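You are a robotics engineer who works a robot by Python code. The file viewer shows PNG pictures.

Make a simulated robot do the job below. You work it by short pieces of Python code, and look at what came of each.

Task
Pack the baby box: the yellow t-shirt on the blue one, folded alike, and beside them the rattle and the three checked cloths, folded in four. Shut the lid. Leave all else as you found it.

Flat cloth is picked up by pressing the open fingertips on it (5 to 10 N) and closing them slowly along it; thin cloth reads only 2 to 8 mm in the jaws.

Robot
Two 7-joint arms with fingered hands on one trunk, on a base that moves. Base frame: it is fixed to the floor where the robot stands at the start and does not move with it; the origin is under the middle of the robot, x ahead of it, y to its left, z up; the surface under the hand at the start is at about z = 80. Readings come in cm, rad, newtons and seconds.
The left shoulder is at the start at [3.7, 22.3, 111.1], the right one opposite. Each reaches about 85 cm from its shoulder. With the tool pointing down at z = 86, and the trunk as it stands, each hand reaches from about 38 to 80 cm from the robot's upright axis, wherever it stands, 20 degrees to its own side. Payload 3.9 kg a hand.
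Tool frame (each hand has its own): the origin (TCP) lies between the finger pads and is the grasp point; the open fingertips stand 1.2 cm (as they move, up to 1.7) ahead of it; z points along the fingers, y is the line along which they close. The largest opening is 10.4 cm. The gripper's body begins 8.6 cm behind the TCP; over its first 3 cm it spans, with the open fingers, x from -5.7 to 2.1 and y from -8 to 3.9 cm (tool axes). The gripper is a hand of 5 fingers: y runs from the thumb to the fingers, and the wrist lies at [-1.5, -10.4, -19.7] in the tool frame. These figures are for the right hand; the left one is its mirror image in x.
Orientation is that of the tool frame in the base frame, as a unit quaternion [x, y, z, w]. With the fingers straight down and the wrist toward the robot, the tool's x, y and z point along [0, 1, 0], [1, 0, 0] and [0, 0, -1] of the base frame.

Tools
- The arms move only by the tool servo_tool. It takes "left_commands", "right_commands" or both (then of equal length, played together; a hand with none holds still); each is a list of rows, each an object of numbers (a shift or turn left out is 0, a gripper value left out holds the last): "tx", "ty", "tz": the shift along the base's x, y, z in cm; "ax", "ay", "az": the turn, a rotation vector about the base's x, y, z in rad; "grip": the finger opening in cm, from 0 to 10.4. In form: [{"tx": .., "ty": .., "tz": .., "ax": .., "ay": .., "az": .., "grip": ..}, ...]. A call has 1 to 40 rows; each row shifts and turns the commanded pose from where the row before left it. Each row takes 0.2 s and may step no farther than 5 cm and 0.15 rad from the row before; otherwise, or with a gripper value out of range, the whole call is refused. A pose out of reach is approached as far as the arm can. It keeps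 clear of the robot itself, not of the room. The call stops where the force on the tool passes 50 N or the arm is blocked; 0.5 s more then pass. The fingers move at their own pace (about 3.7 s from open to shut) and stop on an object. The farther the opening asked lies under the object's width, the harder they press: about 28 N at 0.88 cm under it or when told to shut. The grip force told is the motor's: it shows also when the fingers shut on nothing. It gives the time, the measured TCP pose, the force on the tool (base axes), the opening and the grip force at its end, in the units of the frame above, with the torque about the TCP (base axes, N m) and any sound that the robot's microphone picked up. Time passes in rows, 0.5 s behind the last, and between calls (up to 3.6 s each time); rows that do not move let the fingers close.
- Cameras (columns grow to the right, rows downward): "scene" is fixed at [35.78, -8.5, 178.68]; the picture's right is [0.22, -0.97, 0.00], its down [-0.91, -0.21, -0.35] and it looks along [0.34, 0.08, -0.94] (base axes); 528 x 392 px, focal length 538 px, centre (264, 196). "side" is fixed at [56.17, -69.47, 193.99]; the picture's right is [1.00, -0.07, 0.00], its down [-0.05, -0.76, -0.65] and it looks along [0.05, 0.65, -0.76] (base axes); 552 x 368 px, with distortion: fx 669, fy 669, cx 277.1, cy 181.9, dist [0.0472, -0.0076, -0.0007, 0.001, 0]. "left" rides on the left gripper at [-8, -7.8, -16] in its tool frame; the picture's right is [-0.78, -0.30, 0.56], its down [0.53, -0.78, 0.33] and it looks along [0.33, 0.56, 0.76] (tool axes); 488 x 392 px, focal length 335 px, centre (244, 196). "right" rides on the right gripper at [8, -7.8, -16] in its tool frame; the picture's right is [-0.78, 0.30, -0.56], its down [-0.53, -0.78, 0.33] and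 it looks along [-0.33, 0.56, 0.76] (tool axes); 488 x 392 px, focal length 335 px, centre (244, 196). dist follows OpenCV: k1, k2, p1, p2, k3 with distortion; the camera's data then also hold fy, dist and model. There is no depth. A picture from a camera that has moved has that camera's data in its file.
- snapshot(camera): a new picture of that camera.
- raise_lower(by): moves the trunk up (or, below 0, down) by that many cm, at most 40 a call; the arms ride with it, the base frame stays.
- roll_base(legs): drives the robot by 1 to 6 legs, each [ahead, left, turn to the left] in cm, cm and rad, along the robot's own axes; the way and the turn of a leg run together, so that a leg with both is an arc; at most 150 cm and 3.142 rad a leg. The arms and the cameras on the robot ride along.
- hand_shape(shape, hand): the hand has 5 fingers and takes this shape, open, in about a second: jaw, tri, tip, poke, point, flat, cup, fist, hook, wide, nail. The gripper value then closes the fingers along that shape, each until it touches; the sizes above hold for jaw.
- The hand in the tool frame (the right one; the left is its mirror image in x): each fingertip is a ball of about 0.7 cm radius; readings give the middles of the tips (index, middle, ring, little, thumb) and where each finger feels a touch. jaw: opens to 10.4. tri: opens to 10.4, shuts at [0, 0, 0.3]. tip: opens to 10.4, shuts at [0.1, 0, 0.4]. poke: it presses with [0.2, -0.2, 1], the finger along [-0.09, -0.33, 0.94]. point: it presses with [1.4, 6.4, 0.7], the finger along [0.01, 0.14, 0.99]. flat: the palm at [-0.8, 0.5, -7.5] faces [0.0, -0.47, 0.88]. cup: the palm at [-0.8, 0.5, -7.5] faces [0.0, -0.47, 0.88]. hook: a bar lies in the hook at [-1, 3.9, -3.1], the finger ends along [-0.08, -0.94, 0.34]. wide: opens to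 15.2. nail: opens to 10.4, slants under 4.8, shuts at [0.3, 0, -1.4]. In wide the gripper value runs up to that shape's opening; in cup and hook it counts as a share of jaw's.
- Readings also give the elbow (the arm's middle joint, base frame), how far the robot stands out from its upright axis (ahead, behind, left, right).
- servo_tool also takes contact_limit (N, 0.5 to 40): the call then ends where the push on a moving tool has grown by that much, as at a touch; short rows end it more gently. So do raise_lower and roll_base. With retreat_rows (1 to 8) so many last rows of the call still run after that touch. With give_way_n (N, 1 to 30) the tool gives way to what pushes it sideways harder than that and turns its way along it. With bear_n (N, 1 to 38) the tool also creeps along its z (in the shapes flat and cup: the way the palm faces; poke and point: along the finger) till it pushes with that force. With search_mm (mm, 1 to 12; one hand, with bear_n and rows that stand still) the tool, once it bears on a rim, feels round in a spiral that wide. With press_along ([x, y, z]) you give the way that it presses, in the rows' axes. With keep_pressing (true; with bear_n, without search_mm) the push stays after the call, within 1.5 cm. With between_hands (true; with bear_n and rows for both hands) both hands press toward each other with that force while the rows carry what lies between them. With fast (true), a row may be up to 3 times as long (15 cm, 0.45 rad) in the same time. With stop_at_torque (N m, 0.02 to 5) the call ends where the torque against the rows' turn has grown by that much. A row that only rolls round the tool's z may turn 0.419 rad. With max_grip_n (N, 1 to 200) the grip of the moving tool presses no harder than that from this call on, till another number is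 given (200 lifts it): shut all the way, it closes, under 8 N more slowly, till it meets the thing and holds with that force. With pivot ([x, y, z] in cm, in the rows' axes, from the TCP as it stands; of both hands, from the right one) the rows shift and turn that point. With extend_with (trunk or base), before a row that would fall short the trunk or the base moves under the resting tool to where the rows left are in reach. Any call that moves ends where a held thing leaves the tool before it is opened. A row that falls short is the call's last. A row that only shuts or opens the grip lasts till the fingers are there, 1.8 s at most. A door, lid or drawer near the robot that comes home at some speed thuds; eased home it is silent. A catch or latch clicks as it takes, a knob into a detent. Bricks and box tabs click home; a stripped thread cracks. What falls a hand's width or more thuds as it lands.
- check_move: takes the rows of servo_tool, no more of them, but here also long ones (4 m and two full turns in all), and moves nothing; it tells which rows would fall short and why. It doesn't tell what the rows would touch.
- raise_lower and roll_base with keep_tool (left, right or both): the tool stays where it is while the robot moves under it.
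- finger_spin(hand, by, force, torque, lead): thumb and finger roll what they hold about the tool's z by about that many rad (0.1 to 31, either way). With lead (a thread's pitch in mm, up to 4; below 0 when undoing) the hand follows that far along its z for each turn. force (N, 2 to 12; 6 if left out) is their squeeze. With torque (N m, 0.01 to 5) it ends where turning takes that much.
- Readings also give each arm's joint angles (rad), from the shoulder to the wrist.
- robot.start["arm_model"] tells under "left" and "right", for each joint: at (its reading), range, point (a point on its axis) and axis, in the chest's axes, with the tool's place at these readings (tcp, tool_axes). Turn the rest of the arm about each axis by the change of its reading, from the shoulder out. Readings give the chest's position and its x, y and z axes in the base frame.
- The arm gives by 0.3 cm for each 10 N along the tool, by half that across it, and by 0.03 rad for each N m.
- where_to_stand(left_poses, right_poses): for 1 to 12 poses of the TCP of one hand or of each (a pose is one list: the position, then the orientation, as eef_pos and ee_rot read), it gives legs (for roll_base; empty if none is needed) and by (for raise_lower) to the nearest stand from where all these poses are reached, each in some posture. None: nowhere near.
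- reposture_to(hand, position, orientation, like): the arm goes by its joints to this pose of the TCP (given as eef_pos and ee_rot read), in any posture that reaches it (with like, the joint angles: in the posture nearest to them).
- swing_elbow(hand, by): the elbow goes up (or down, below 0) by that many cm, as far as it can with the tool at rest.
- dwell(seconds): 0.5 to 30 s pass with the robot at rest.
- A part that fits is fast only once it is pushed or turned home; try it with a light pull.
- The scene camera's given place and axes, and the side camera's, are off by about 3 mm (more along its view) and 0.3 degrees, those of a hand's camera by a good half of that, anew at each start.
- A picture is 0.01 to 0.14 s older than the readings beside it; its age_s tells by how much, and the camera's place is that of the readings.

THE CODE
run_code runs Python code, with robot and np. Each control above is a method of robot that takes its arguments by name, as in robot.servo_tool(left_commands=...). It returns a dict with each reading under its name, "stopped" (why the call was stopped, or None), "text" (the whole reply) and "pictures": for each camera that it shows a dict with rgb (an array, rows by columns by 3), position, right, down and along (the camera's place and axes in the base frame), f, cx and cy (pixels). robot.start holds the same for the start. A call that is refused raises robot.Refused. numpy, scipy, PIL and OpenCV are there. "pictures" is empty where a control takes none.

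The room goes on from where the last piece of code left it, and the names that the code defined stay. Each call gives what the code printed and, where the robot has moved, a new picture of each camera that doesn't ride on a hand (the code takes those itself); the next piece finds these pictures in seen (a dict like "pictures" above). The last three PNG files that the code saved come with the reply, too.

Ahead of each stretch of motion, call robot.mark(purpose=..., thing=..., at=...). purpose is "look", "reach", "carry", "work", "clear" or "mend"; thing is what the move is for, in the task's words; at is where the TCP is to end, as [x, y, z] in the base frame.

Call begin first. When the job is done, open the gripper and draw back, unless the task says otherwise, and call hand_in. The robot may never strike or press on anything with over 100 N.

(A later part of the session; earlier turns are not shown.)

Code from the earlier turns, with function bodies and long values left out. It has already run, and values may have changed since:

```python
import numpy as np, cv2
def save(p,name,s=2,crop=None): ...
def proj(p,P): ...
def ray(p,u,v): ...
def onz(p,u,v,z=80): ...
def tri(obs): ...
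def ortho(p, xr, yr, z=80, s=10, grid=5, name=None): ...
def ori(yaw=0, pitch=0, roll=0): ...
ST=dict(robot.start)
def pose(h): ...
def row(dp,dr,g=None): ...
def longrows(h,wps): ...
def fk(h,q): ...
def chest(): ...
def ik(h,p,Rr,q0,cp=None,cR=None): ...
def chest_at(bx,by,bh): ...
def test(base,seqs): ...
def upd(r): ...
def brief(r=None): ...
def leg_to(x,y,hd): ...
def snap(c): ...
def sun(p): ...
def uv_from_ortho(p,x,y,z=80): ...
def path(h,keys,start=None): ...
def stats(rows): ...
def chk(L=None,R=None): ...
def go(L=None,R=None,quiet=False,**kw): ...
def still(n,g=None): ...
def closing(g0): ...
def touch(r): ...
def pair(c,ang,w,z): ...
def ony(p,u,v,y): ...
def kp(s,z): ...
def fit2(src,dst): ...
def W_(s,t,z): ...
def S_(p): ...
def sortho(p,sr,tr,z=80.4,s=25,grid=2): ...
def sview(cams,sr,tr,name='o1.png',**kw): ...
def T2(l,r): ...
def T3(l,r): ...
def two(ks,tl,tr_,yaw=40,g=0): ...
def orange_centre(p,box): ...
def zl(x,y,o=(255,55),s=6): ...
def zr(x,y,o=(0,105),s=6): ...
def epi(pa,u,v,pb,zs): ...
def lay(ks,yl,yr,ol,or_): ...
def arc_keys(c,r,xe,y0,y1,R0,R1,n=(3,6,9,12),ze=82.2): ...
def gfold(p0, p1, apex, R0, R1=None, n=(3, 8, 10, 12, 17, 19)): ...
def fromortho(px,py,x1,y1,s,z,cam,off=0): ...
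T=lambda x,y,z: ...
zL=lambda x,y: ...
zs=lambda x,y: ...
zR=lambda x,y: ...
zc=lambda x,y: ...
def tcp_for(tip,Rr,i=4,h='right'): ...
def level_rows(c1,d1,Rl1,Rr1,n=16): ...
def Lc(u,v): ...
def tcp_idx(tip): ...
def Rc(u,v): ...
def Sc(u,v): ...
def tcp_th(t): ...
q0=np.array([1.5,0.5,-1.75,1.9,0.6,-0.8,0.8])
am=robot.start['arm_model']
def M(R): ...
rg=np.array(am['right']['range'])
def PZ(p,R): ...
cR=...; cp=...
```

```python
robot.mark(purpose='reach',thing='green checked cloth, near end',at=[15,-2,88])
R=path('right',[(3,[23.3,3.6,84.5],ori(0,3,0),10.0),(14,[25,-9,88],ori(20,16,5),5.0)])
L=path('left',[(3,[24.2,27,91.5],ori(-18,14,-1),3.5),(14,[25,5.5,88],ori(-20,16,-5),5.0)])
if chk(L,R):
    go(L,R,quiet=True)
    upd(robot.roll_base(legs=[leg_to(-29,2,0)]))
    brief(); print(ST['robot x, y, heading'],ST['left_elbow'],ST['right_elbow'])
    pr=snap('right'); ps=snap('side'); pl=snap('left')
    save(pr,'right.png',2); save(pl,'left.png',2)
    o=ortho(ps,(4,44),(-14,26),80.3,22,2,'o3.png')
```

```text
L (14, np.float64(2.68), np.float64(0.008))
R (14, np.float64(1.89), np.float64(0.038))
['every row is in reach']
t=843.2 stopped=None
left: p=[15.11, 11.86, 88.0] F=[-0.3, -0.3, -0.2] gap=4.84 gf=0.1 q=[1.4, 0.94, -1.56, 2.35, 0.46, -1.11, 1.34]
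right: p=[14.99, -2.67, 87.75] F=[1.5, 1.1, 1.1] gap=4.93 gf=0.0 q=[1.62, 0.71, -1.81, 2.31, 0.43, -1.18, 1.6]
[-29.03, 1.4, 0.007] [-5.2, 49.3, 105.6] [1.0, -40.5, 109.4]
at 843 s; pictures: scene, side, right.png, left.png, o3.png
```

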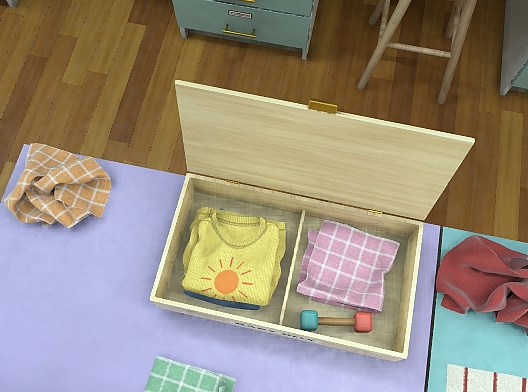

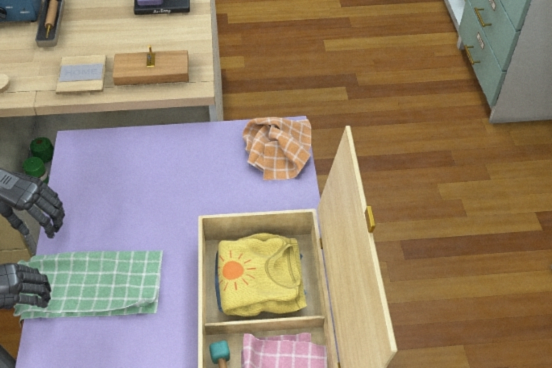

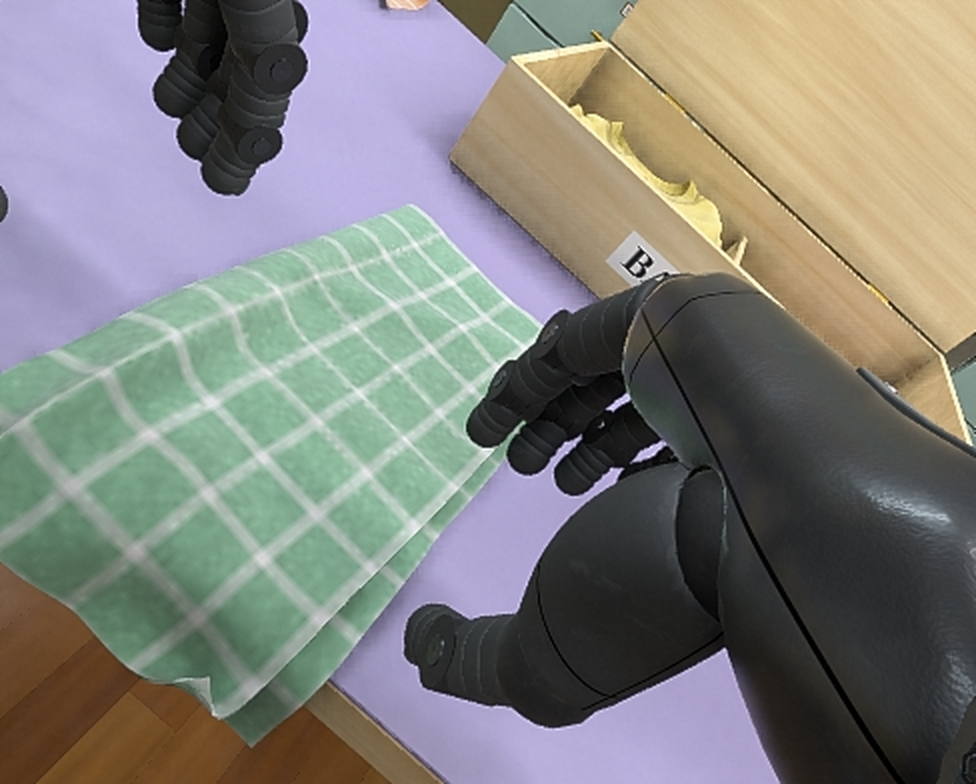

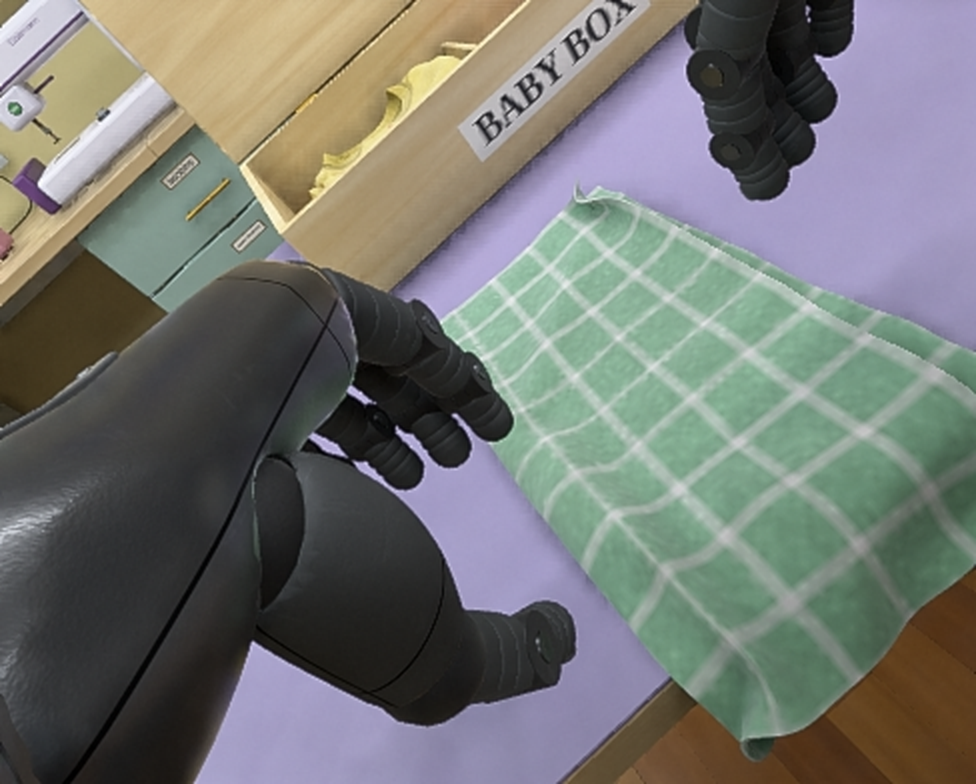

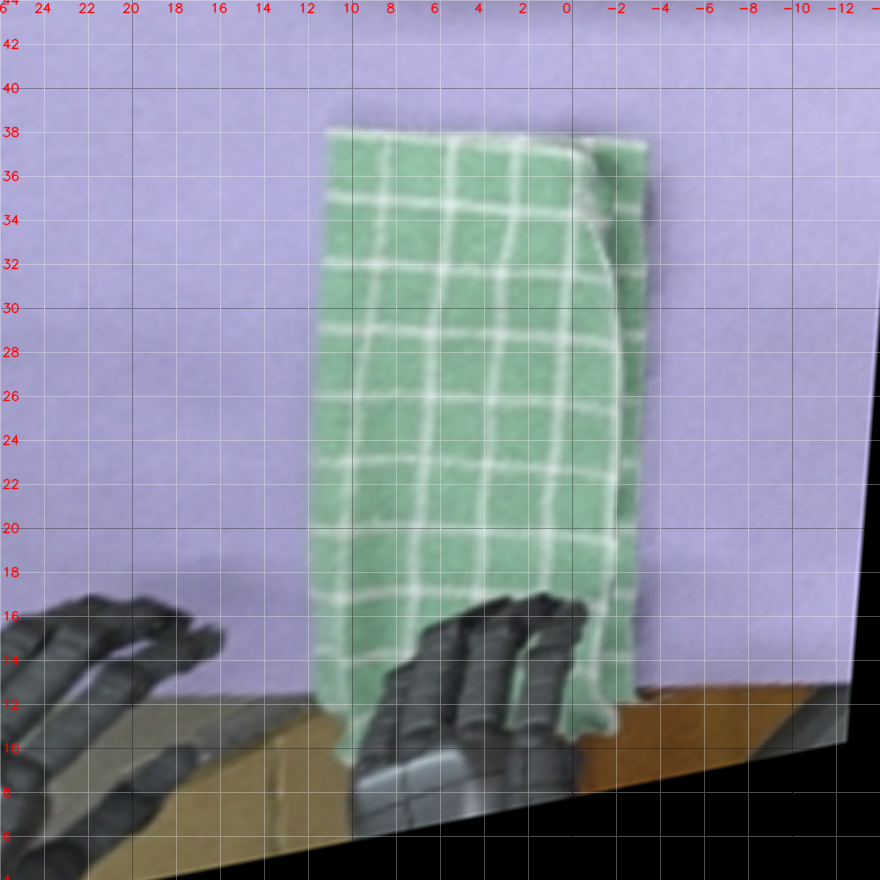

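```python
pr0,pl0=pr,pl
robot.mark(purpose='reach',thing='green checked cloth, near end',at=[6.5,-2,81])
R=path('right',[(6,[8.5,-2.6,85.5],ori(20,34,3),5.0),(11,[6,-2.2,81],ori(20,52,0),5.0)])
L=path('left',[(6,[8.5,11.8,85.5],ori(-20,34,-3),5.0),(11,[6,11.2,81],ori(-20,52,0),5.0)])
if chk(L,R):
    go(L,R)
    print(ST['left_elbow'],ST['right_elbow'])
    pr=snap('right'); ps=snap('side'); pl=snap('left')
    save(pr,'right.png',2); save(pl,'left.png',2)
```

```text
L (11, np.float64(1.4), np.float64(0.064))
R (11, np.float64(1.37), np.float64(0.064))
['left hand would fall short: row 4, 5, 6, 7 (row 4: joint 4 at its end (1 is at the shoulder); short by 1.2 cm and 0.052 rad; another posture of the arm reaches the last pose; with extend_with the robot looks for a place from which the rows are in reach)']
at 843 s; pictures: scene, side
```

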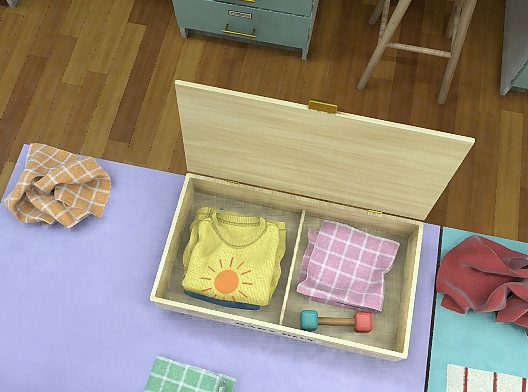

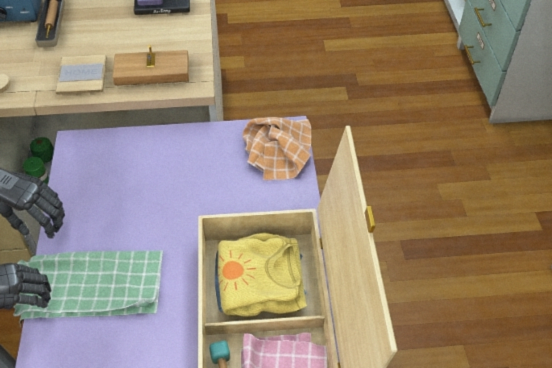

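```python
R=path('right',[(6,[11,-2.6,85.6],ori(20,42,2),5.0),(9,[7.5,-2.4,83.3],ori(20,50,0),5.0),(11,[6.3,-2.2,81],ori(20,54,0),5.0)])
L=path('left',[(6,[11,11.8,85.6],ori(-20,42,-2),5.0),(9,[7.5,11.5,83.3],ori(-20,50,0),5.0),(11,[6.3,11.2,81],ori(-20,54,0),5.0)])
if chk(L,R):
    go(L,R)
    print(ST['left_elbow'],ST['right_elbow'])
    pr=snap('right'); ps=snap('side'); pl=snap('left')
    save(pr,'right.png',2); save(pl,'left.png',2)
```

```text
L (11, np.float64(1.53), np.float64(0.076))
R (11, np.float64(1.54), np.float64(0.077))
['every row is in reach']
t=846.6 stopped=None
left: p=[6.38, 11.18, 81.02] F=[0.7, 0.0, -0.3] gap=4.84 gf=0.0 q=[0.7, 0.93, -1.79, 2.3, -1.24, -1.27, 1.83]
right: p=[6.29, -2.2, 81.0] F=[1.2, 1.7, 0.2] gap=4.93 gf=0.1 q=[1.0, 0.62, -2.13, 2.26, -1.07, -1.61, 1.81]
[-13.8, 49.0, 93.2] [-4.0, -38.3, 93.1]
at 847 s; pictures: scene, side, right.png, left.png
```

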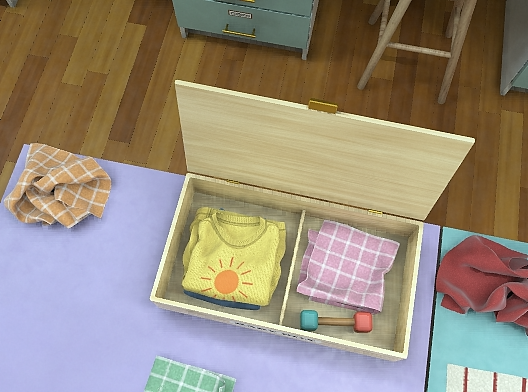

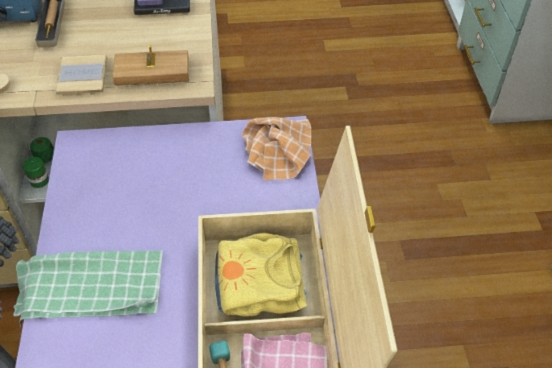

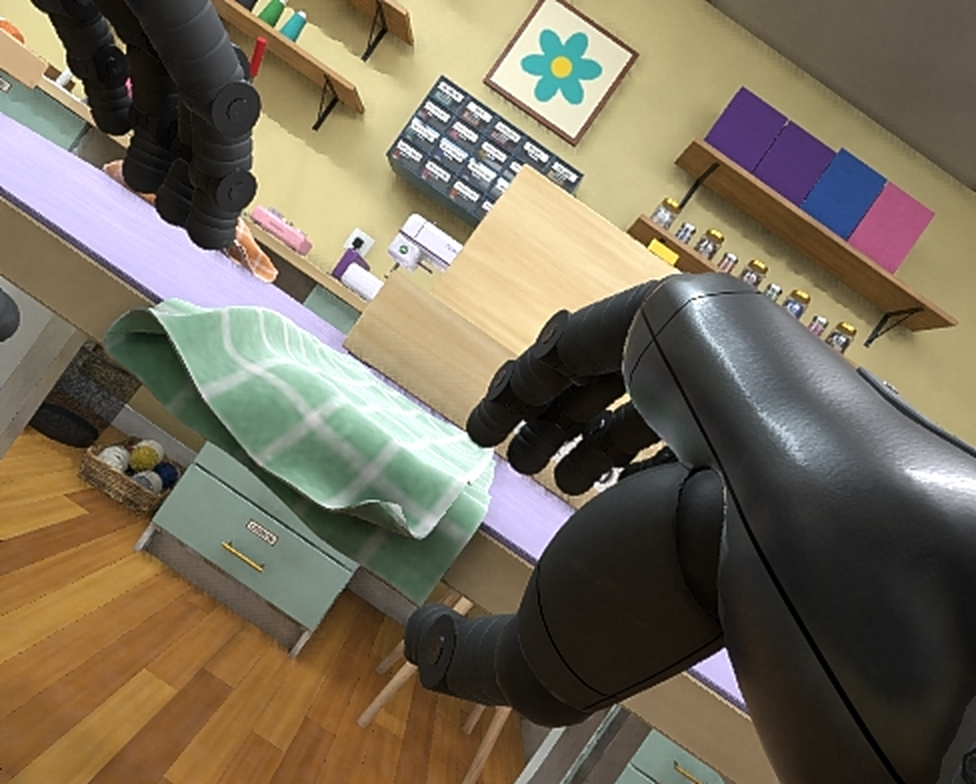

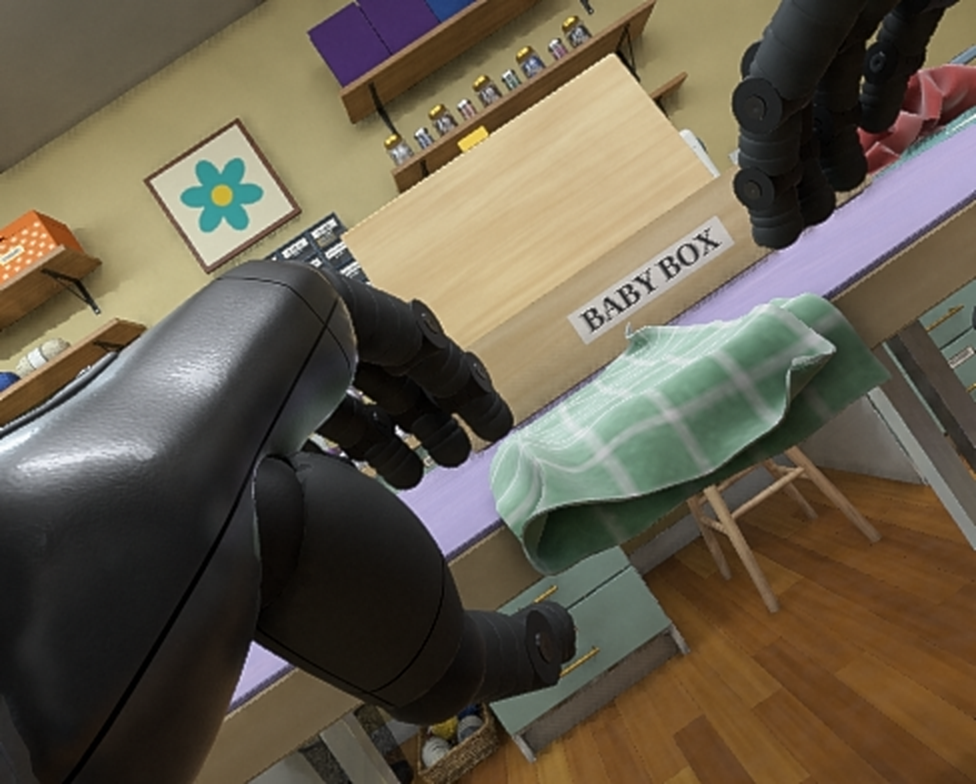

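```python
print('B',tri([(pr,419/2,605/2),(pl,889/2,378/2),(pr0,251/2,747/2)]))
print('T',tri([(pr,420/2,539/2),(pl,836/2,349/2),(pr0,217/2,717/2)]))
print('tube bottom',tri([(pr,112/2,358/2),(pl,548/2,574/2)]))
print('tube top',tri([(pr,150/2,308/2),(pl,537/2,514/2)]))
print('T curl',tri([(pr,398/2,505/2),(pl,795/2,357/2),(pr0,210/2,679/2)]))
print('edge',onz(pr0,328/2,680/2,80),onz(pl0,671/2,680/2,80))
# rays onto plane x=const for the B edge
def onx(p,u,v,x):
    d=np.array(p['along'])+np.array(p['right'])*(u-p['cx'])/p['f']+np.array(p['down'])*(v-p['cy'])/p['f']
    o=np.array(p['position']); return o+d*(x-o[0])/d[0]
for u,v in ((600,552),(650,522),(700,490),(760,462),(820,425)):
    print(u,v,onx(pl,u/2,v/2,10.3),onx(pl,u/2,v/2,11.5))
for u,v in ((140,380),(200,432),(260,482),(310,532),(360,566)):
    print(u,v,onx(pr,u/2,v/2,10.3),onx(pr,u/2,v/2,11.5))
```

```text
B (array([10.9 , -2.75, 76.61]), [array([-1.1,  0.1]), array([ 3. , -1.9]), array([-0.3, -2.8])])
T (array([10.06, -1.3 , 78.75]), [array([-2.6, -0.8]), array([ 1.9, -1.6]), array([ 1.3, -0.6])])
tube bottom (array([11.38, 11.43, 77.57]), [array([ 0.5, -0.5]), array([0.4, 0.6])])
tube top (array([ 9.6 , 10.47, 80.04]), [array([-0.8,  0.9]), array([-0.6, -1. ])])
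T curl (array([10.55, -0.17, 79.19]), [array([-0.4,  0.4]), array([ 1.8, -1.2]), array([-0.7, -2.3])])
edge [12.56 -3.18 80.  ] [12.37 11.83 80.  ]
600 552 [10.3   9.45 77.52] [11.5   9.43 77.17]
650 522 [10.3   7.44 77.39] [11.5   7.32 77.04]
700 490 [10.3   5.39 77.32] [11.5   5.17 76.97]
760 462 [10.3   3.14 76.95] [11.5   2.8  76.57]
820 425 [10.3   0.7  76.82] [11.5   0.24 76.44]
140 380 [10.3   9.66 77.74] [11.5  10.19 77.41]
200 432 [10.3   6.91 77.45] [11.5  7.3 77.1]
260 482 [10.3   4.21 77.21] [11.5   4.46 76.85]
310 532 [10.3   1.79 76.78] [11.5   1.92 76.39]
360 566 [10.3  -0.31 76.8 ] [11.5  -0.29 76.41]
at 847 s; pictures: none, as the robot has not moved
```

```python
print('underside',onx(pl,876/2,349/2,12.5),onx(pl,470/2,618/2,12.5),onx(pr,440/2,578/2,12.5),onx(pr,60/2,318/2,12.5))
print('top',onx(pl,830/2,300/2,12.5),onx(pl,450/2,562/2,12.5),onx(pr,500/2,541/2,12.5))
save(pl,'left.png',4,(235,135,455,300)); save(pr,'right.png',4,(40,135,260,315))
def thumb_to_tcp(pt,Rr,g):
    return np.array(pt,float)-M(Rr)@np.array([0,-(g/2+0.77),0.28])
Rr_=ori(20,72,0); Rl_=ori(-20,72,0)
a=thumb_to_tcp([8.5,0.3,75.5],Rr_,6); b=thumb_to_tcp([11.8,0.3,75.5],Rr_,6)
c=thumb_to_tcp([8.5,9.7,76.1],Rl_,6); d=thumb_to_tcp([11.8,9.7,76.1],Rl_,6)
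print(a,b,c,d)
R=path('right',[(5,a,Rr_,6),(9,b,Rr_,6)]); L=path('left',[(5,c,Rl_,6),(9,d,Rl_,6)])
chk(L,R)
```

```text
underside [12.5  -3.54 77.29] [12.5  14.86 77.61] [12.5  -3.03 77.45] [12.5  14.49 77.33]
top [12.5  -3.15 79.8 ] [12.5  14.3  79.78] [12.5 -4.1 79.9]
[ 9.34  0.61 79.17] [12.64  0.61 79.17] [ 9.34  9.39 79.77] [12.64  9.39 79.77]
L (9, np.float64(0.91), np.float64(0.062))
R (9, np.float64(1.14), np.float64(0.063))
['every row is in reach']
at 847 s; pictures: scene, side, left.png, right.png
```

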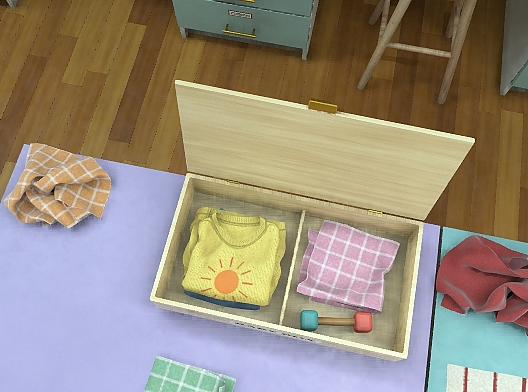

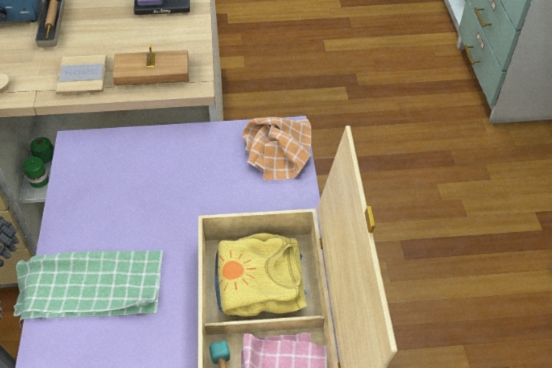

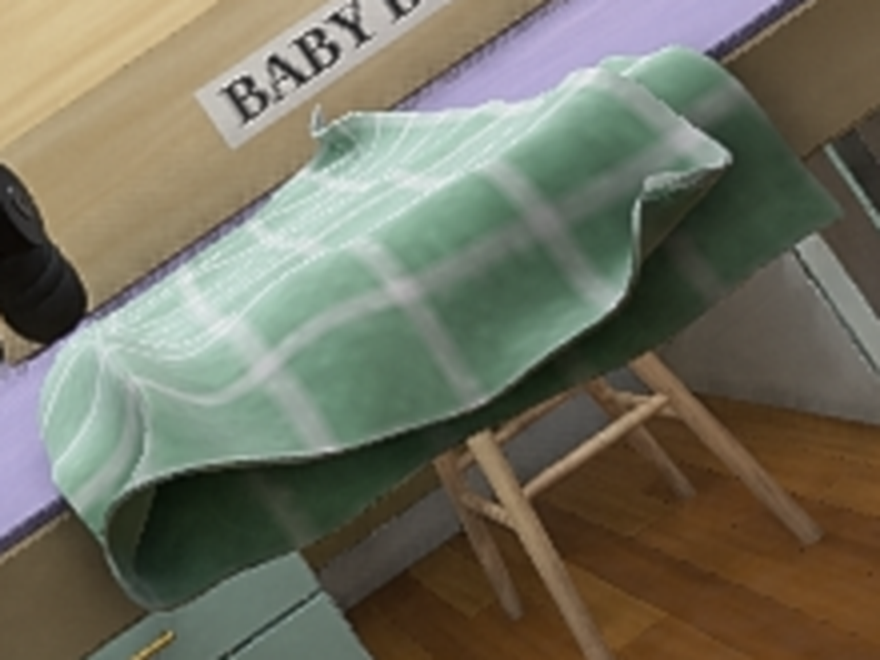

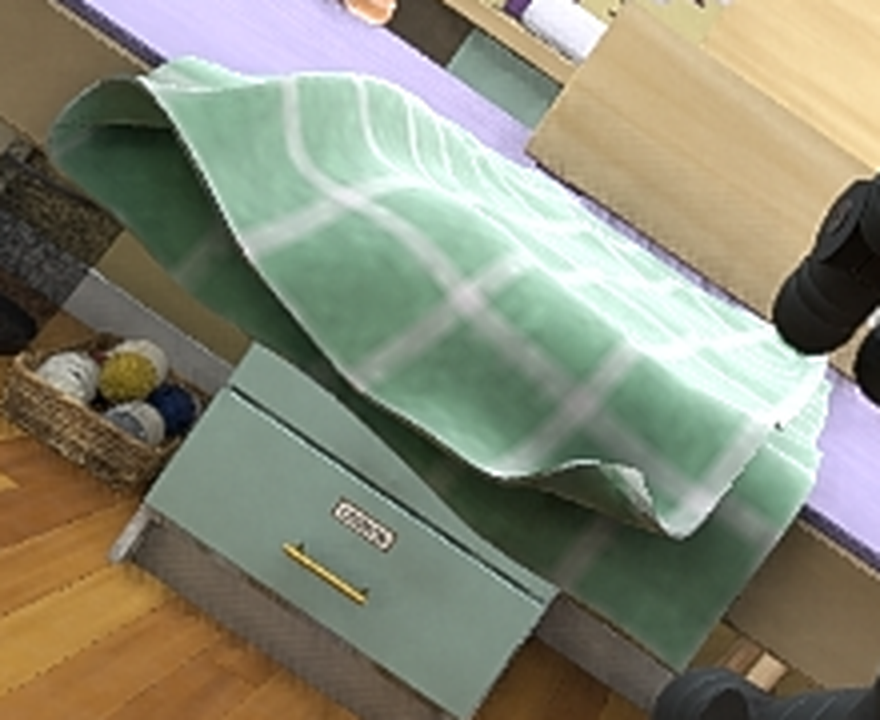

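```python
print(tri([(pl,311.25,270.5),(pr,84.5,205.5)]),tri([(pl,413.75,210),(pr,180.5,282.5)]))
print('T edge',tri([(pl,235+325/4,135+452/4),(pr,40+245/4,135+255/4)]),tri([(pl,235+470/4,135+408/4),(pr,40+358/4,135+388/4)]),tri([(pl,235+610/4,135+310/4),(pr,40+505/4,135+475/4)]))
robot.mark(purpose='reach',thing='green checked cloth, near end',at=[12.6,0.6,79.1])
b=thumb_to_tcp([11.9,0.4,75.45],Rr_,6); d=thumb_to_tcp([11.9,9.6,76.0],Rl_,6)
R=path('right',[(5,a,Rr_,6),(9,b,Rr_,6)]); L=path('left',[(5,c,Rl_,6),(9,d,Rl_,6)])
go(L,R,contact_limit=8)
pr=snap('right'); ps=snap('side'); pl=snap('left')
save(pr,'right.png',2); save(pl,'left.png',2)
```

```text
(array([11.18,  8.55, 77.15]), [array([-0.1, -0.2]), array([-0.2,  0.2])]) (array([12.  , -0.29, 76.29]), [array([-0.1, -0.1]), array([-0.1,  0.2])])
T edge (array([10.1 ,  7.45, 78.53]), [array([-0., -0.]), array([-0.,  0.])]) (array([11.11,  4.77, 77.46]), [array([-0.1, -0.1]), array([-0.1,  0.1])]) (array([11.13,  1.72, 77.58]), [array([-0.9, -1.2]), array([-0.9,  1.2])])
t=848.3 stopped=stopped in row 3 (left hand): the arm was blocked (forearm on something outside); the commanded pose is now the measured one
left: p=[7.48, 10.02, 80.31] F=[0.4, -0.5, 0.4] gap=5.9 gf=0.1 q=[0.66, 0.86, -1.78, 2.16, -1.4, -1.3, 1.94]
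right: p=[7.4, -0.83, 79.89] F=[1.1, 1.2, 0.8] gap=5.87 gf=0.1 q=[0.95, 0.56, -2.12, 2.1, -1.2, -1.62, 1.88]
at 848 s; hardest press of base, trunk or arm so far: 46 N; pictures: scene, side, right.png, left.png
```

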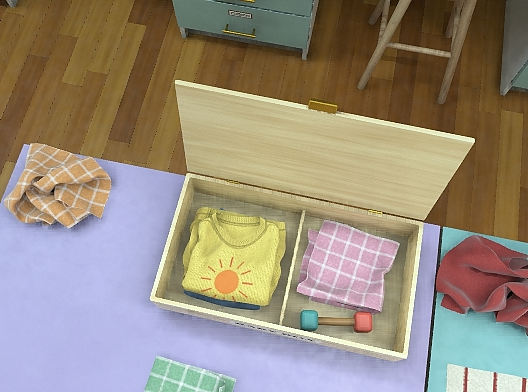

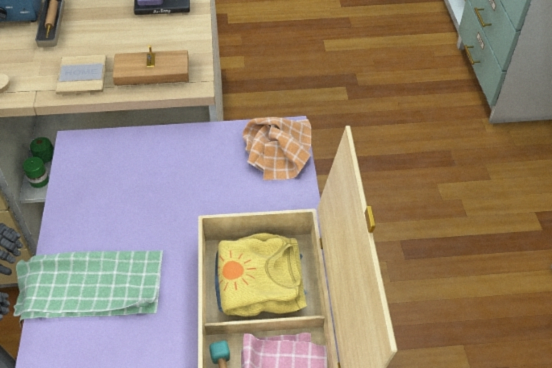

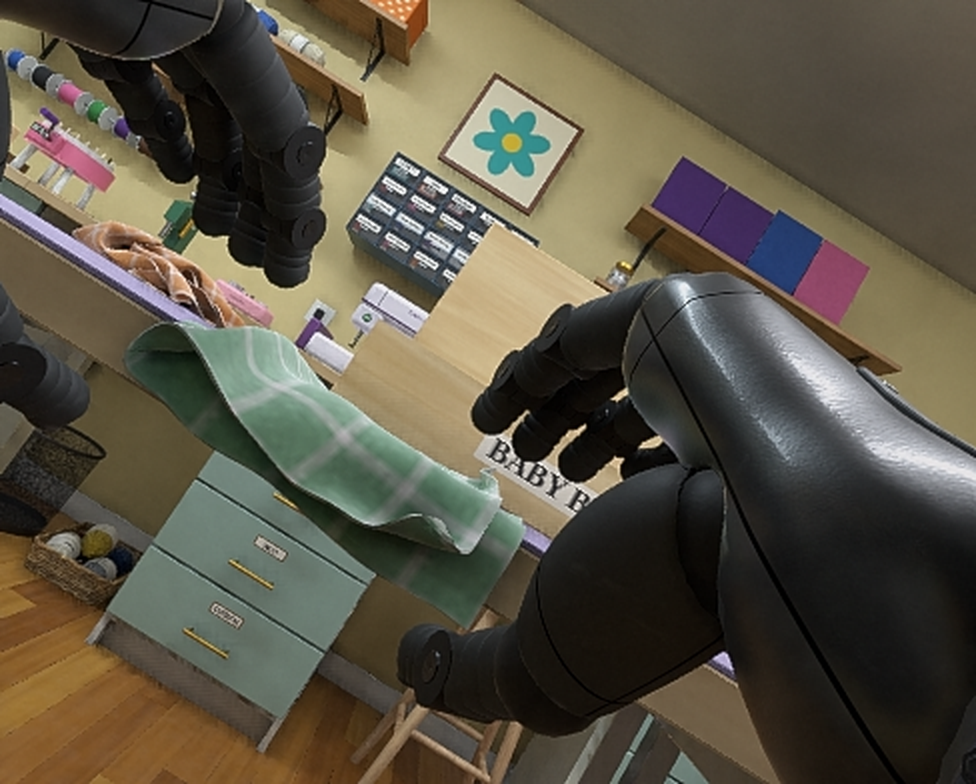

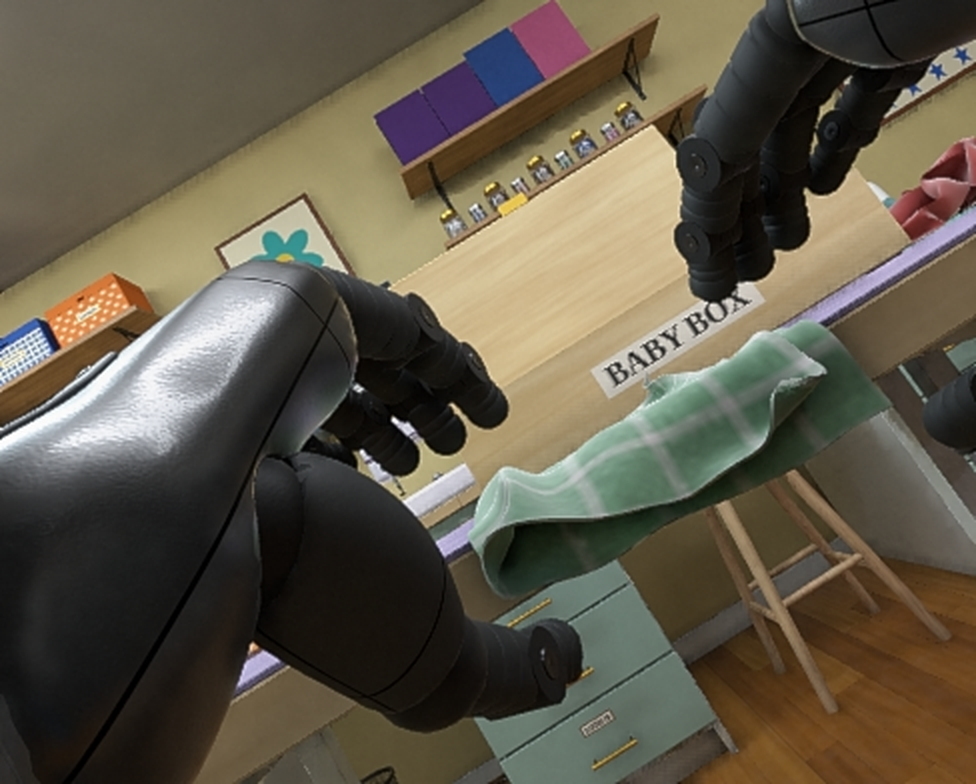

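```python
print(ST['text'])
print(ST['left_elbow'],ST['right_elbow'],ST['stands out'],ST['robot x, y, heading'])
cp=np.array(ST['chest position']); cR=np.array(ST['chest axes']).T
print(cR)
p,Rl=pose('left')
q,ep,er,pts=ik('left',p,Rl,np.array(ST['left_joint angles']),cp,cR); print(q,pts)
save(ps,'side.png',4,(0,0,240,200))
# workbench front edge: top-front edge and lower edge in the side picture
for z in (80,85,90,95):
    print(z,onz(ps,0,91,z),onz(ps,213,83,z),onz(ps,0,117,z-4))
```

```text
t: 0.0
left_eef_pos: [58.44, 15.7, 114.94]
left_ee_rot: [0.707, 0.707, -0.001, -0.001]
left_ft_force: [0.0, 0.0, 0.0]
left_torque: [0.0, 0.0, 0.0]
left_finger_gap: 10.36
left_finger_force: 0.1
left_shape: jaw
left_fingertips: [[-0.6, 5.75, 0.3], [1.15, 5.9, 0.47], [2.71, 6.02, 0.04], [4.34, 5.66, -1.86], [0.04, -5.9, 0.14]]
left_joint angles: [1.895, 0.532, -1.148, 1.426, 1.187, -1.709, 0.792]
left_elbow: [31.9, 37.3, 118.6]
right_eef_pos: [45.53, -21.66, 120.89]
right_ee_rot: [0.707, 0.707, 0.0, 0.0]
right_ft_force: [0.0, 0.0, 0.0]
right_torque: [0.0, 0.0, 0.0]
right_finger_gap: 10.36
right_finger_force: 0.0
right_shape: jaw
right_fingertips: [[0.65, 5.77, 0.31], [-1.15, 5.89, 0.43], [-2.8, 5.89, 0.0], [-4.32, 5.7, -1.9], [0.0, -5.97, 0.25]]
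right_joint angles: [2.358, 0.857, -1.48, 1.773, -1.517, 1.688, -2.222]
right_elbow: [21.2, -45.8, 125.9]
trunk travel left (down, up): [-23.0, 16.1]
robot x, y, heading: [0.27, -0.35, 0.005]
stands out: [66.0, 40.0, 45.0, 53.0]
chest position: [-0.07, -0.05, 111.44]
chest axes: [[0.9954, 0.0, -0.096], [0.0, 1.0, 0.0004], [0.096, -0.0004, 0.9954]]
[-13.5, 47.5, 91.5] [-4.0, -36.5, 91.4] [40.0, 40.0, 52.0, 46.0] [-29.03, 1.36, 0.007]
[[ 1.   -0.01  0.1 ]
 [ 0.01  1.   -0.  ]
 [-0.1   0.    1.  ]]
[ 0.67  0.86 -1.78  2.16 -1.4  -1.3   1.94] [[-25.55  16.61 111.04]
 [-25.59  23.56 111.06]
 [-22.14  31.04 105.68]
 [-13.64  47.19  91.65]
 [-12.87  38.55  86.91]
 [-13.    19.01  80.51]
 [ -7.89  17.15  81.33]]
80 [-4.68 63.22 80.  ] [48.83 62.83 80.  ] [-4.91 57.98 76.  ]
85 [-2.01 57.4  85.  ] [49.15 57.03 85.  ] [-2.32 52.58 81.  ]
90 [ 0.66 51.58 90.  ] [49.47 51.23 90.  ] [ 0.26 47.18 86.  ]
95 [ 3.33 45.76 95.  ] [49.8  45.42 95.  ] [ 2.85 41.78 91.  ]
at 848 s; hardest press of base, trunk or arm so far: 46 N; pictures: side.png
```

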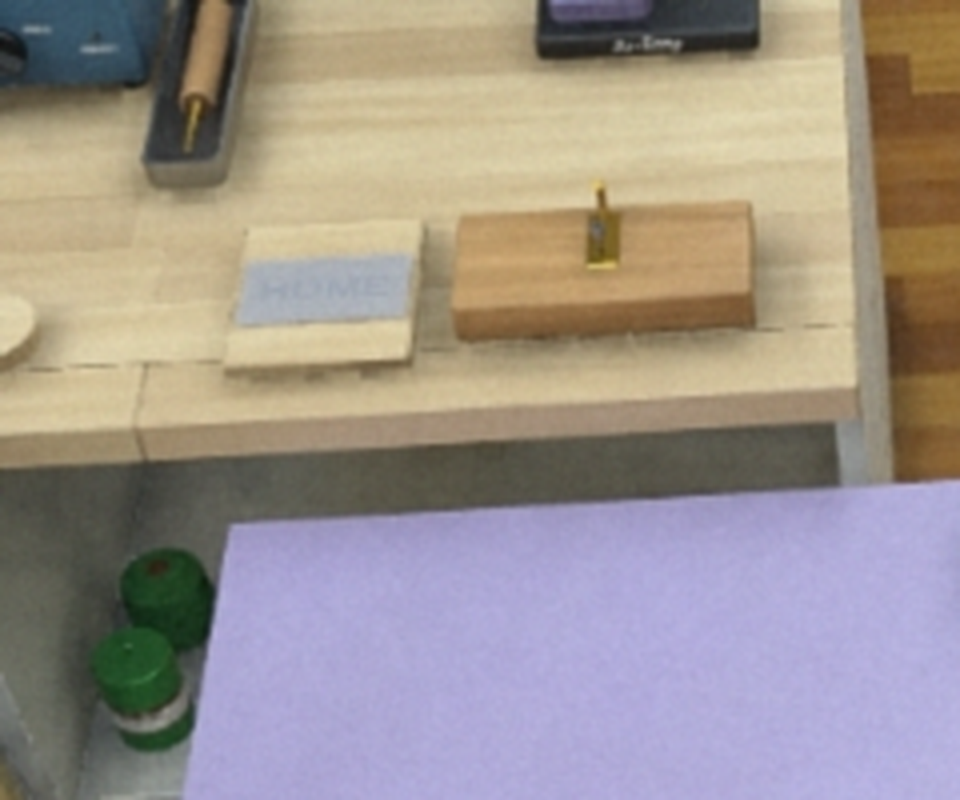

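```python
ql=np.array(ST['left_joint angles']); qr=np.array(ST['right_joint angles'])
rgl=np.array(am['left']['range'])
for by,dz in ((-3,0),(-5,0),(-7,0),(-3,5),(-5,4)):
    cp,cR=chest_at(-29,by,0); cp=cp+np.array([0,0,dz])
    for nm,P,(yw,pt,rl) in (('scoop',[12.8,0.7,79.1],(20,72,0)),('grip',[11,0.5,80],(20,62,0)),('mid',[15,0.5,88],(20,38,4)),('end',[36.5,-0.3,82.6],(18,-10,14))):
        q,ep,er,pts=ik('right',np.array(P,float),ori(yw,pt,rl),qr,cp,cR)
        Pl=np.array(P,float)+[0,8.8,0.4]
        q2,ep2,er2,pts2=ik('left',Pl,ori(-yw,pt,-rl),ql,cp,cR)
        print(by,dz,nm,'R',q,round(ep,2),'m',round(min((q-rg[:,0]).min(),(rg[:,1]-q).min()),2),pts[3],'| L',round(ep2,2),'m',round(min((q2-rgl[:,0]).min(),(rgl[:,1]-q2).min()),2),pts2[3])
```

```text
-3 0 scoop R [ 0.94  0.34 -2.05  1.75 -1.25 -1.61  2.02] 0.0 m 0.4 [ -2.38 -34.51  89.49] | L 0.0 m 0.6 [-12.27  43.08  92.6 ]
-3 0 grip R [ 0.96  0.39 -2.02  1.95 -1.09 -1.57  1.87] 0.0 m 0.44 [ -2.21 -36.07  90.41] | L 0.0 m 0.4 [-13.43  44.95  94.41]
-3 0 mid R [ 1.28  0.46 -1.75  2.24 -0.23 -1.45  1.66] 0.0 m 0.27 [  2.57 -38.07  99.36] | L 0.0 m 0.08 [-10.14  47.28 103.04]
-3 0 end R [ 1.26 -0.04 -0.77  0.74  0.81 -1.22  0.26] 0.01 m 0.36 [  5.31 -22.65  99.55] | L 0.0 m 0.63 [ 3.65 25.52 96.91]
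-5 0 scoop R [ 0.93  0.28 -2.04  1.71 -1.24 -1.61  2.  ] 0.0 m 0.4 [ -2.25 -34.76  88.96] | L 0.0 m 0.61 [-12.89  42.18  93.65]
-5 0 grip R [ 0.95  0.33 -2.    1.91 -1.07 -1.57  1.85] 0.0 m 0.43 [ -2.   -36.24  89.78] | L 0.0 m 0.4 [-14.25  44.09  95.69]
-5 0 mid R [ 1.25  0.39 -1.72  2.2  -0.23 -1.48  1.64] 0.0 m 0.31 [  3.03 -38.04  98.45] | L 0.0 m 0.08 [-12.13  46.53 104.04]
-5 0 end R [ 1.28 -0.1  -0.75  0.67  0.78 -1.2   0.26] 0.01 m 0.31 [  5.33 -22.81 100.17] | L 0.0 m 0.02 [  6.14  24.85 116.89]
-7 0 scoop R [ 0.92  0.23 -2.02  1.67 -1.22 -1.6   1.99] 0.0 m 0.41 [ -2.2  -34.98  88.5 ] | L 0.0 m 0.61 [-13.53  41.19  94.7 ]
-7 0 grip R [ 0.94  0.27 -1.99  1.87 -1.05 -1.57  1.83] 0.0 m 0.43 [ -1.88 -36.39  89.23] | L 0.0 m 0.4 [-15.1   43.11  96.97]
-7 0 mid R [ 1.23  0.33 -1.7   2.16 -0.23 -1.49  1.61] 0.0 m 0.36 [  3.34 -38.    97.61] | L 0.0 m 0.09 [-14.17  45.57 104.99]
-7 0 end R [ 1.3  -0.16 -0.73  0.59  0.75 -1.17  0.25] 0.01 m 0.24 [  5.26 -22.82 101.01] | L 0.0 m 0.02 [  5.77  24.58 116.33]
-3 5 scoop R [ 0.87  0.28 -2.08  1.55 -1.28 -1.62  2.14] 0.0 m 0.39 [ -3.68 -32.81  92.58] | L 0.0 m 0.6 [-11.94  40.98  95.39]
-3 5 grip R [ 0.89  0.35 -2.05  1.78 -1.14 -1.56  1.99] 0.0 m 0.45 [ -3.44 -34.95  93.61] | L 0.0 m 0.58 [-13.13  43.28  97.28]
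-3 5 mid R [ 1.2   0.45 -1.83  2.15 -0.37 -1.4   1.73] 0.0 m 0.36 [  1.54 -37.93 102.03] | L 0.0 m 0.19 [-10.3   46.59 105.72]
-3 5 end R [ 1.21 -0.07 -0.77  0.63  0.8  -1.11  0.2 ] 0.01 m 0.33 [  4.64 -21.7  103.13] | L 0.01 m 0.61 [  2.93  24.91 100.29]
-5 4 scoop R [ 0.87  0.24 -2.06  1.56 -1.26 -1.61  2.1 ] 0.0 m 0.39 [ -3.36 -33.49  91.5 ] | L 0.0 m 0.61 [-12.48  40.52  95.77]
-5 4 grip R [ 0.9   0.31 -2.03  1.78 -1.11 -1.56  1.94] 0.0 m 0.45 [ -3.06 -35.45  92.39] | L 0.0 m 0.54 [-13.82  42.76  97.86]
-5 4 mid R [ 1.19  0.39 -1.79  2.13 -0.33 -1.43  1.69] 0.0 m 0.38 [  2.15 -38.02 100.64] | L 0.0 m 0.17 [-11.97  45.97 106.25]
-5 4 end R [ 1.24 -0.12 -0.75  0.59  0.77 -1.11  0.21] 0.01 m 0.28 [  4.79 -22.02 103.09] | L 0.01 m 0.65 [ 2.8  24.12 99.55]
at 848 s; hardest press of base, trunk or arm so far: 46 N; pictures: none, as the robot has not moved
```

```python
robot.mark(purpose='mend',thing='left elbow away from the workbench',at=[7.5,10,80.3])
upd(robot.roll_base(legs=[leg_to(-29,-6,0)],keep_tool='both'))
brief(); print(ST['robot x, y, heading'],ST['left_elbow'],ST['right_elbow'],ST['stands out'])
a=thumb_to_tcp([8.8,0.3,75.1],Rr_,6); b=thumb_to_tcp([13.3,0.3,75.1],Rr_,6)
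c=thumb_to_tcp([8.8,9.5,75.9],Rl_,6); d=thumb_to_tcp([12.6,9.5,75.9],Rl_,6)
R=path('right',[(4,a,Rr_,6),(9,b,Rr_,6)]); L=path('left',[(4,c,Rl_,6),(9,d,Rl_,6)])
chk(L,R)
```

```text
t=850.4 stopped=None
left: p=[7.65, 10.22, 80.3] F=[1.0, 0.0, -0.1] gap=5.9 gf=0.0 q=[0.67, 1.09, -1.8, 2.17, -1.5, -1.26, 2.15]
right: p=[7.5, -0.77, 79.88] F=[1.0, 1.3, 0.6] gap=5.87 gf=0.0 q=[0.9, 0.34, -2.04, 1.98, -1.12, -1.63, 1.79]
[-28.45, -6.07, -0.005] [-16.2, 44.6, 96.8] [-3.2, -37.4, 88.6] [40.0, 40.0, 57.0, 38.0]
L (9, np.float64(0.88), np.float64(0.046))
R (9, np.float64(1.07), np.float64(0.045))
['every row is in reach']
at 850 s; hardest press of base, trunk or arm so far: 46 N; pictures: scene, side
```

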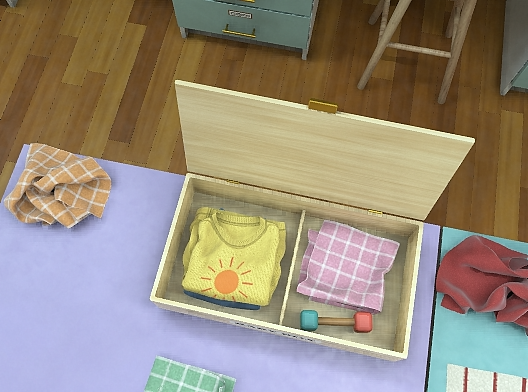

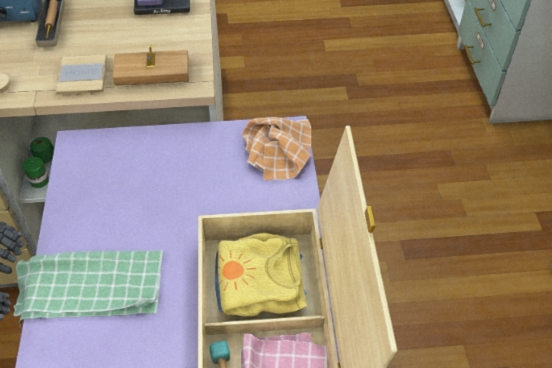

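```python
robot.mark(purpose='reach',thing='green checked cloth, near end',at=[14.1,0.6,78.8])
go(L,R,contact_limit=8)
print(ST['left_elbow'],ST['right_elbow'])
pr=snap('right'); pl=snap('left')
save(pr,'right.png',2); save(pl,'left.png',2)
```

```text
t=854.6 stopped=None
left: p=[13.37, 9.15, 79.54] F=[0.9, 0.1, -0.1] gap=5.9 gf=0.0 q=[0.7, 0.94, -1.73, 1.91, -1.61, -1.31, 2.32]
right: p=[14.15, 0.66, 78.72] F=[1.1, 1.8, 0.9] gap=5.87 gf=0.1 q=[0.92, 0.27, -2.01, 1.66, -1.23, -1.56, 2.02]
[-13.4, 41.6, 93.6] [-2.2, -35.2, 88.8]
at 855 s; hardest press of base, trunk or arm so far: 46 N; pictures: scene, side, right.png, left.png
```

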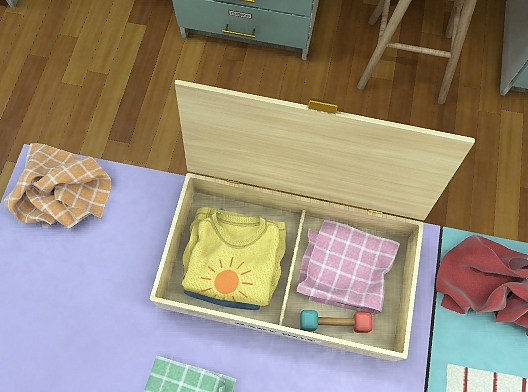

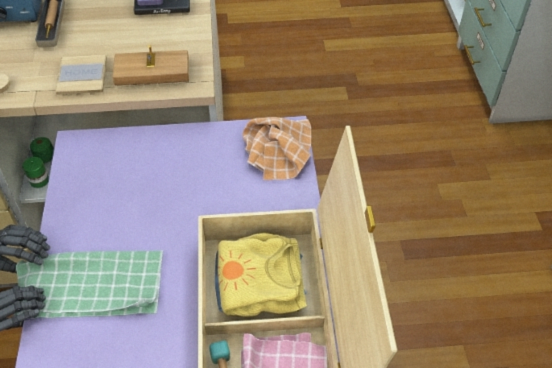

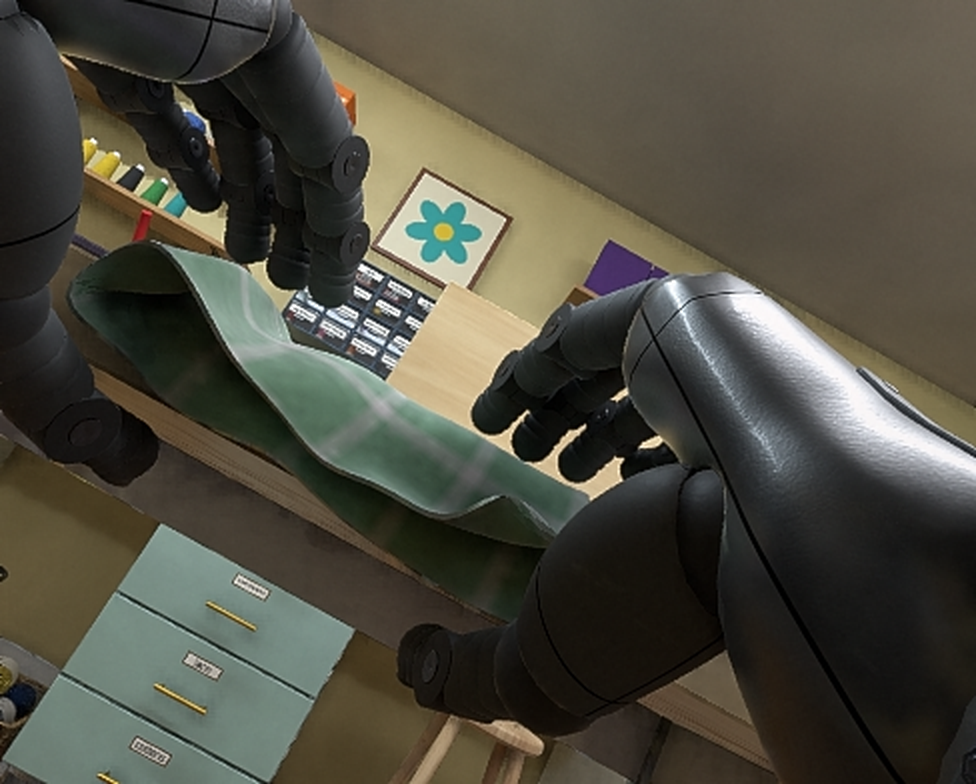

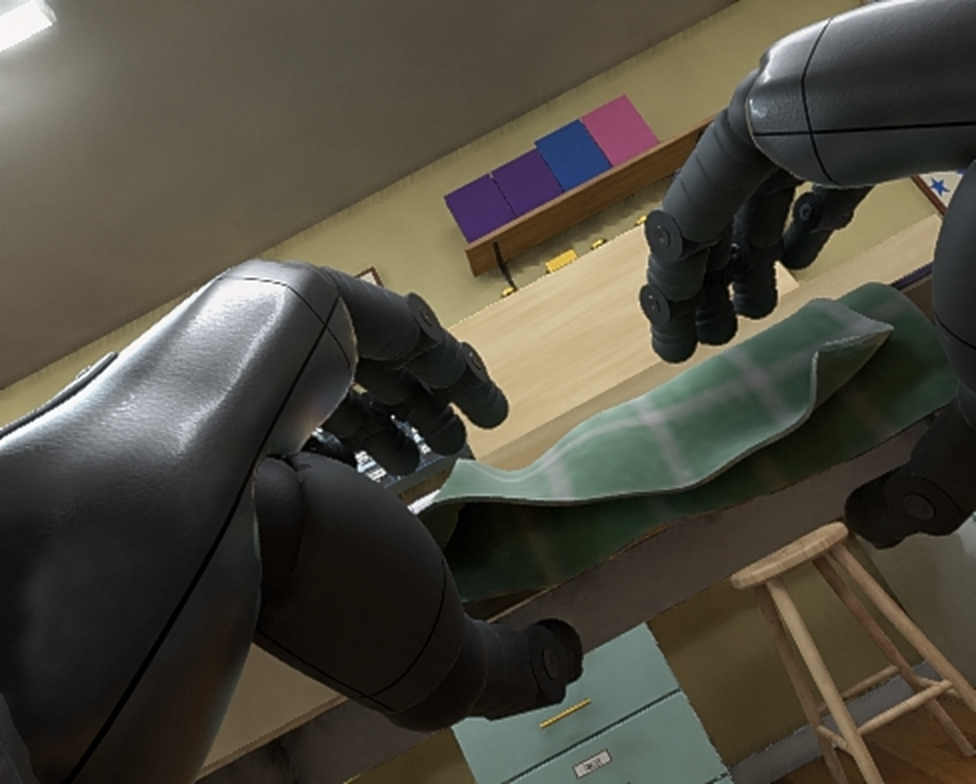

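```python
def bright(p,name,crop,s=4,g=0.5):
    from PIL import Image
    a=(255*(p['rgb']/255.)**g).astype(np.uint8)[crop[1]:crop[3],crop[0]:crop[2]]
    Image.fromarray(a).resize((a.shape[1]*s,a.shape[0]*s),Image.LANCZOS).save(name)
bright(pl,'left.png',(200,120,488,350)); bright(pr,'right.png',(0,100,300,360))
for h in ('left','right'):
    p,Rr=pose(h); print(h,[ (p+M(Rr)@np.array(t)).round(2) for t in ST[h+'_fingertips']])
print(pl['position'],pr['position'])
```

```text
left [array([14.65,  8.07, 82.93]), array([15.24,  9.61, 82.92]), array([15.46, 11.34, 83.13]), array([14.82, 13.2 , 83.64]), array([12.51,  9.53, 75.84])]
right [array([15.42,  1.75, 82.09]), array([15.98,  0.15, 82.12]), array([16.19, -1.58, 82.27]), array([15.74, -3.25, 82.91]), array([13.27,  0.27, 74.94])]
[-5.89  7.65 77.15] [-5.21  2.04 76.34]
at 855 s; hardest press of base, trunk or arm so far: 46 N; pictures: left.png, right.png
```

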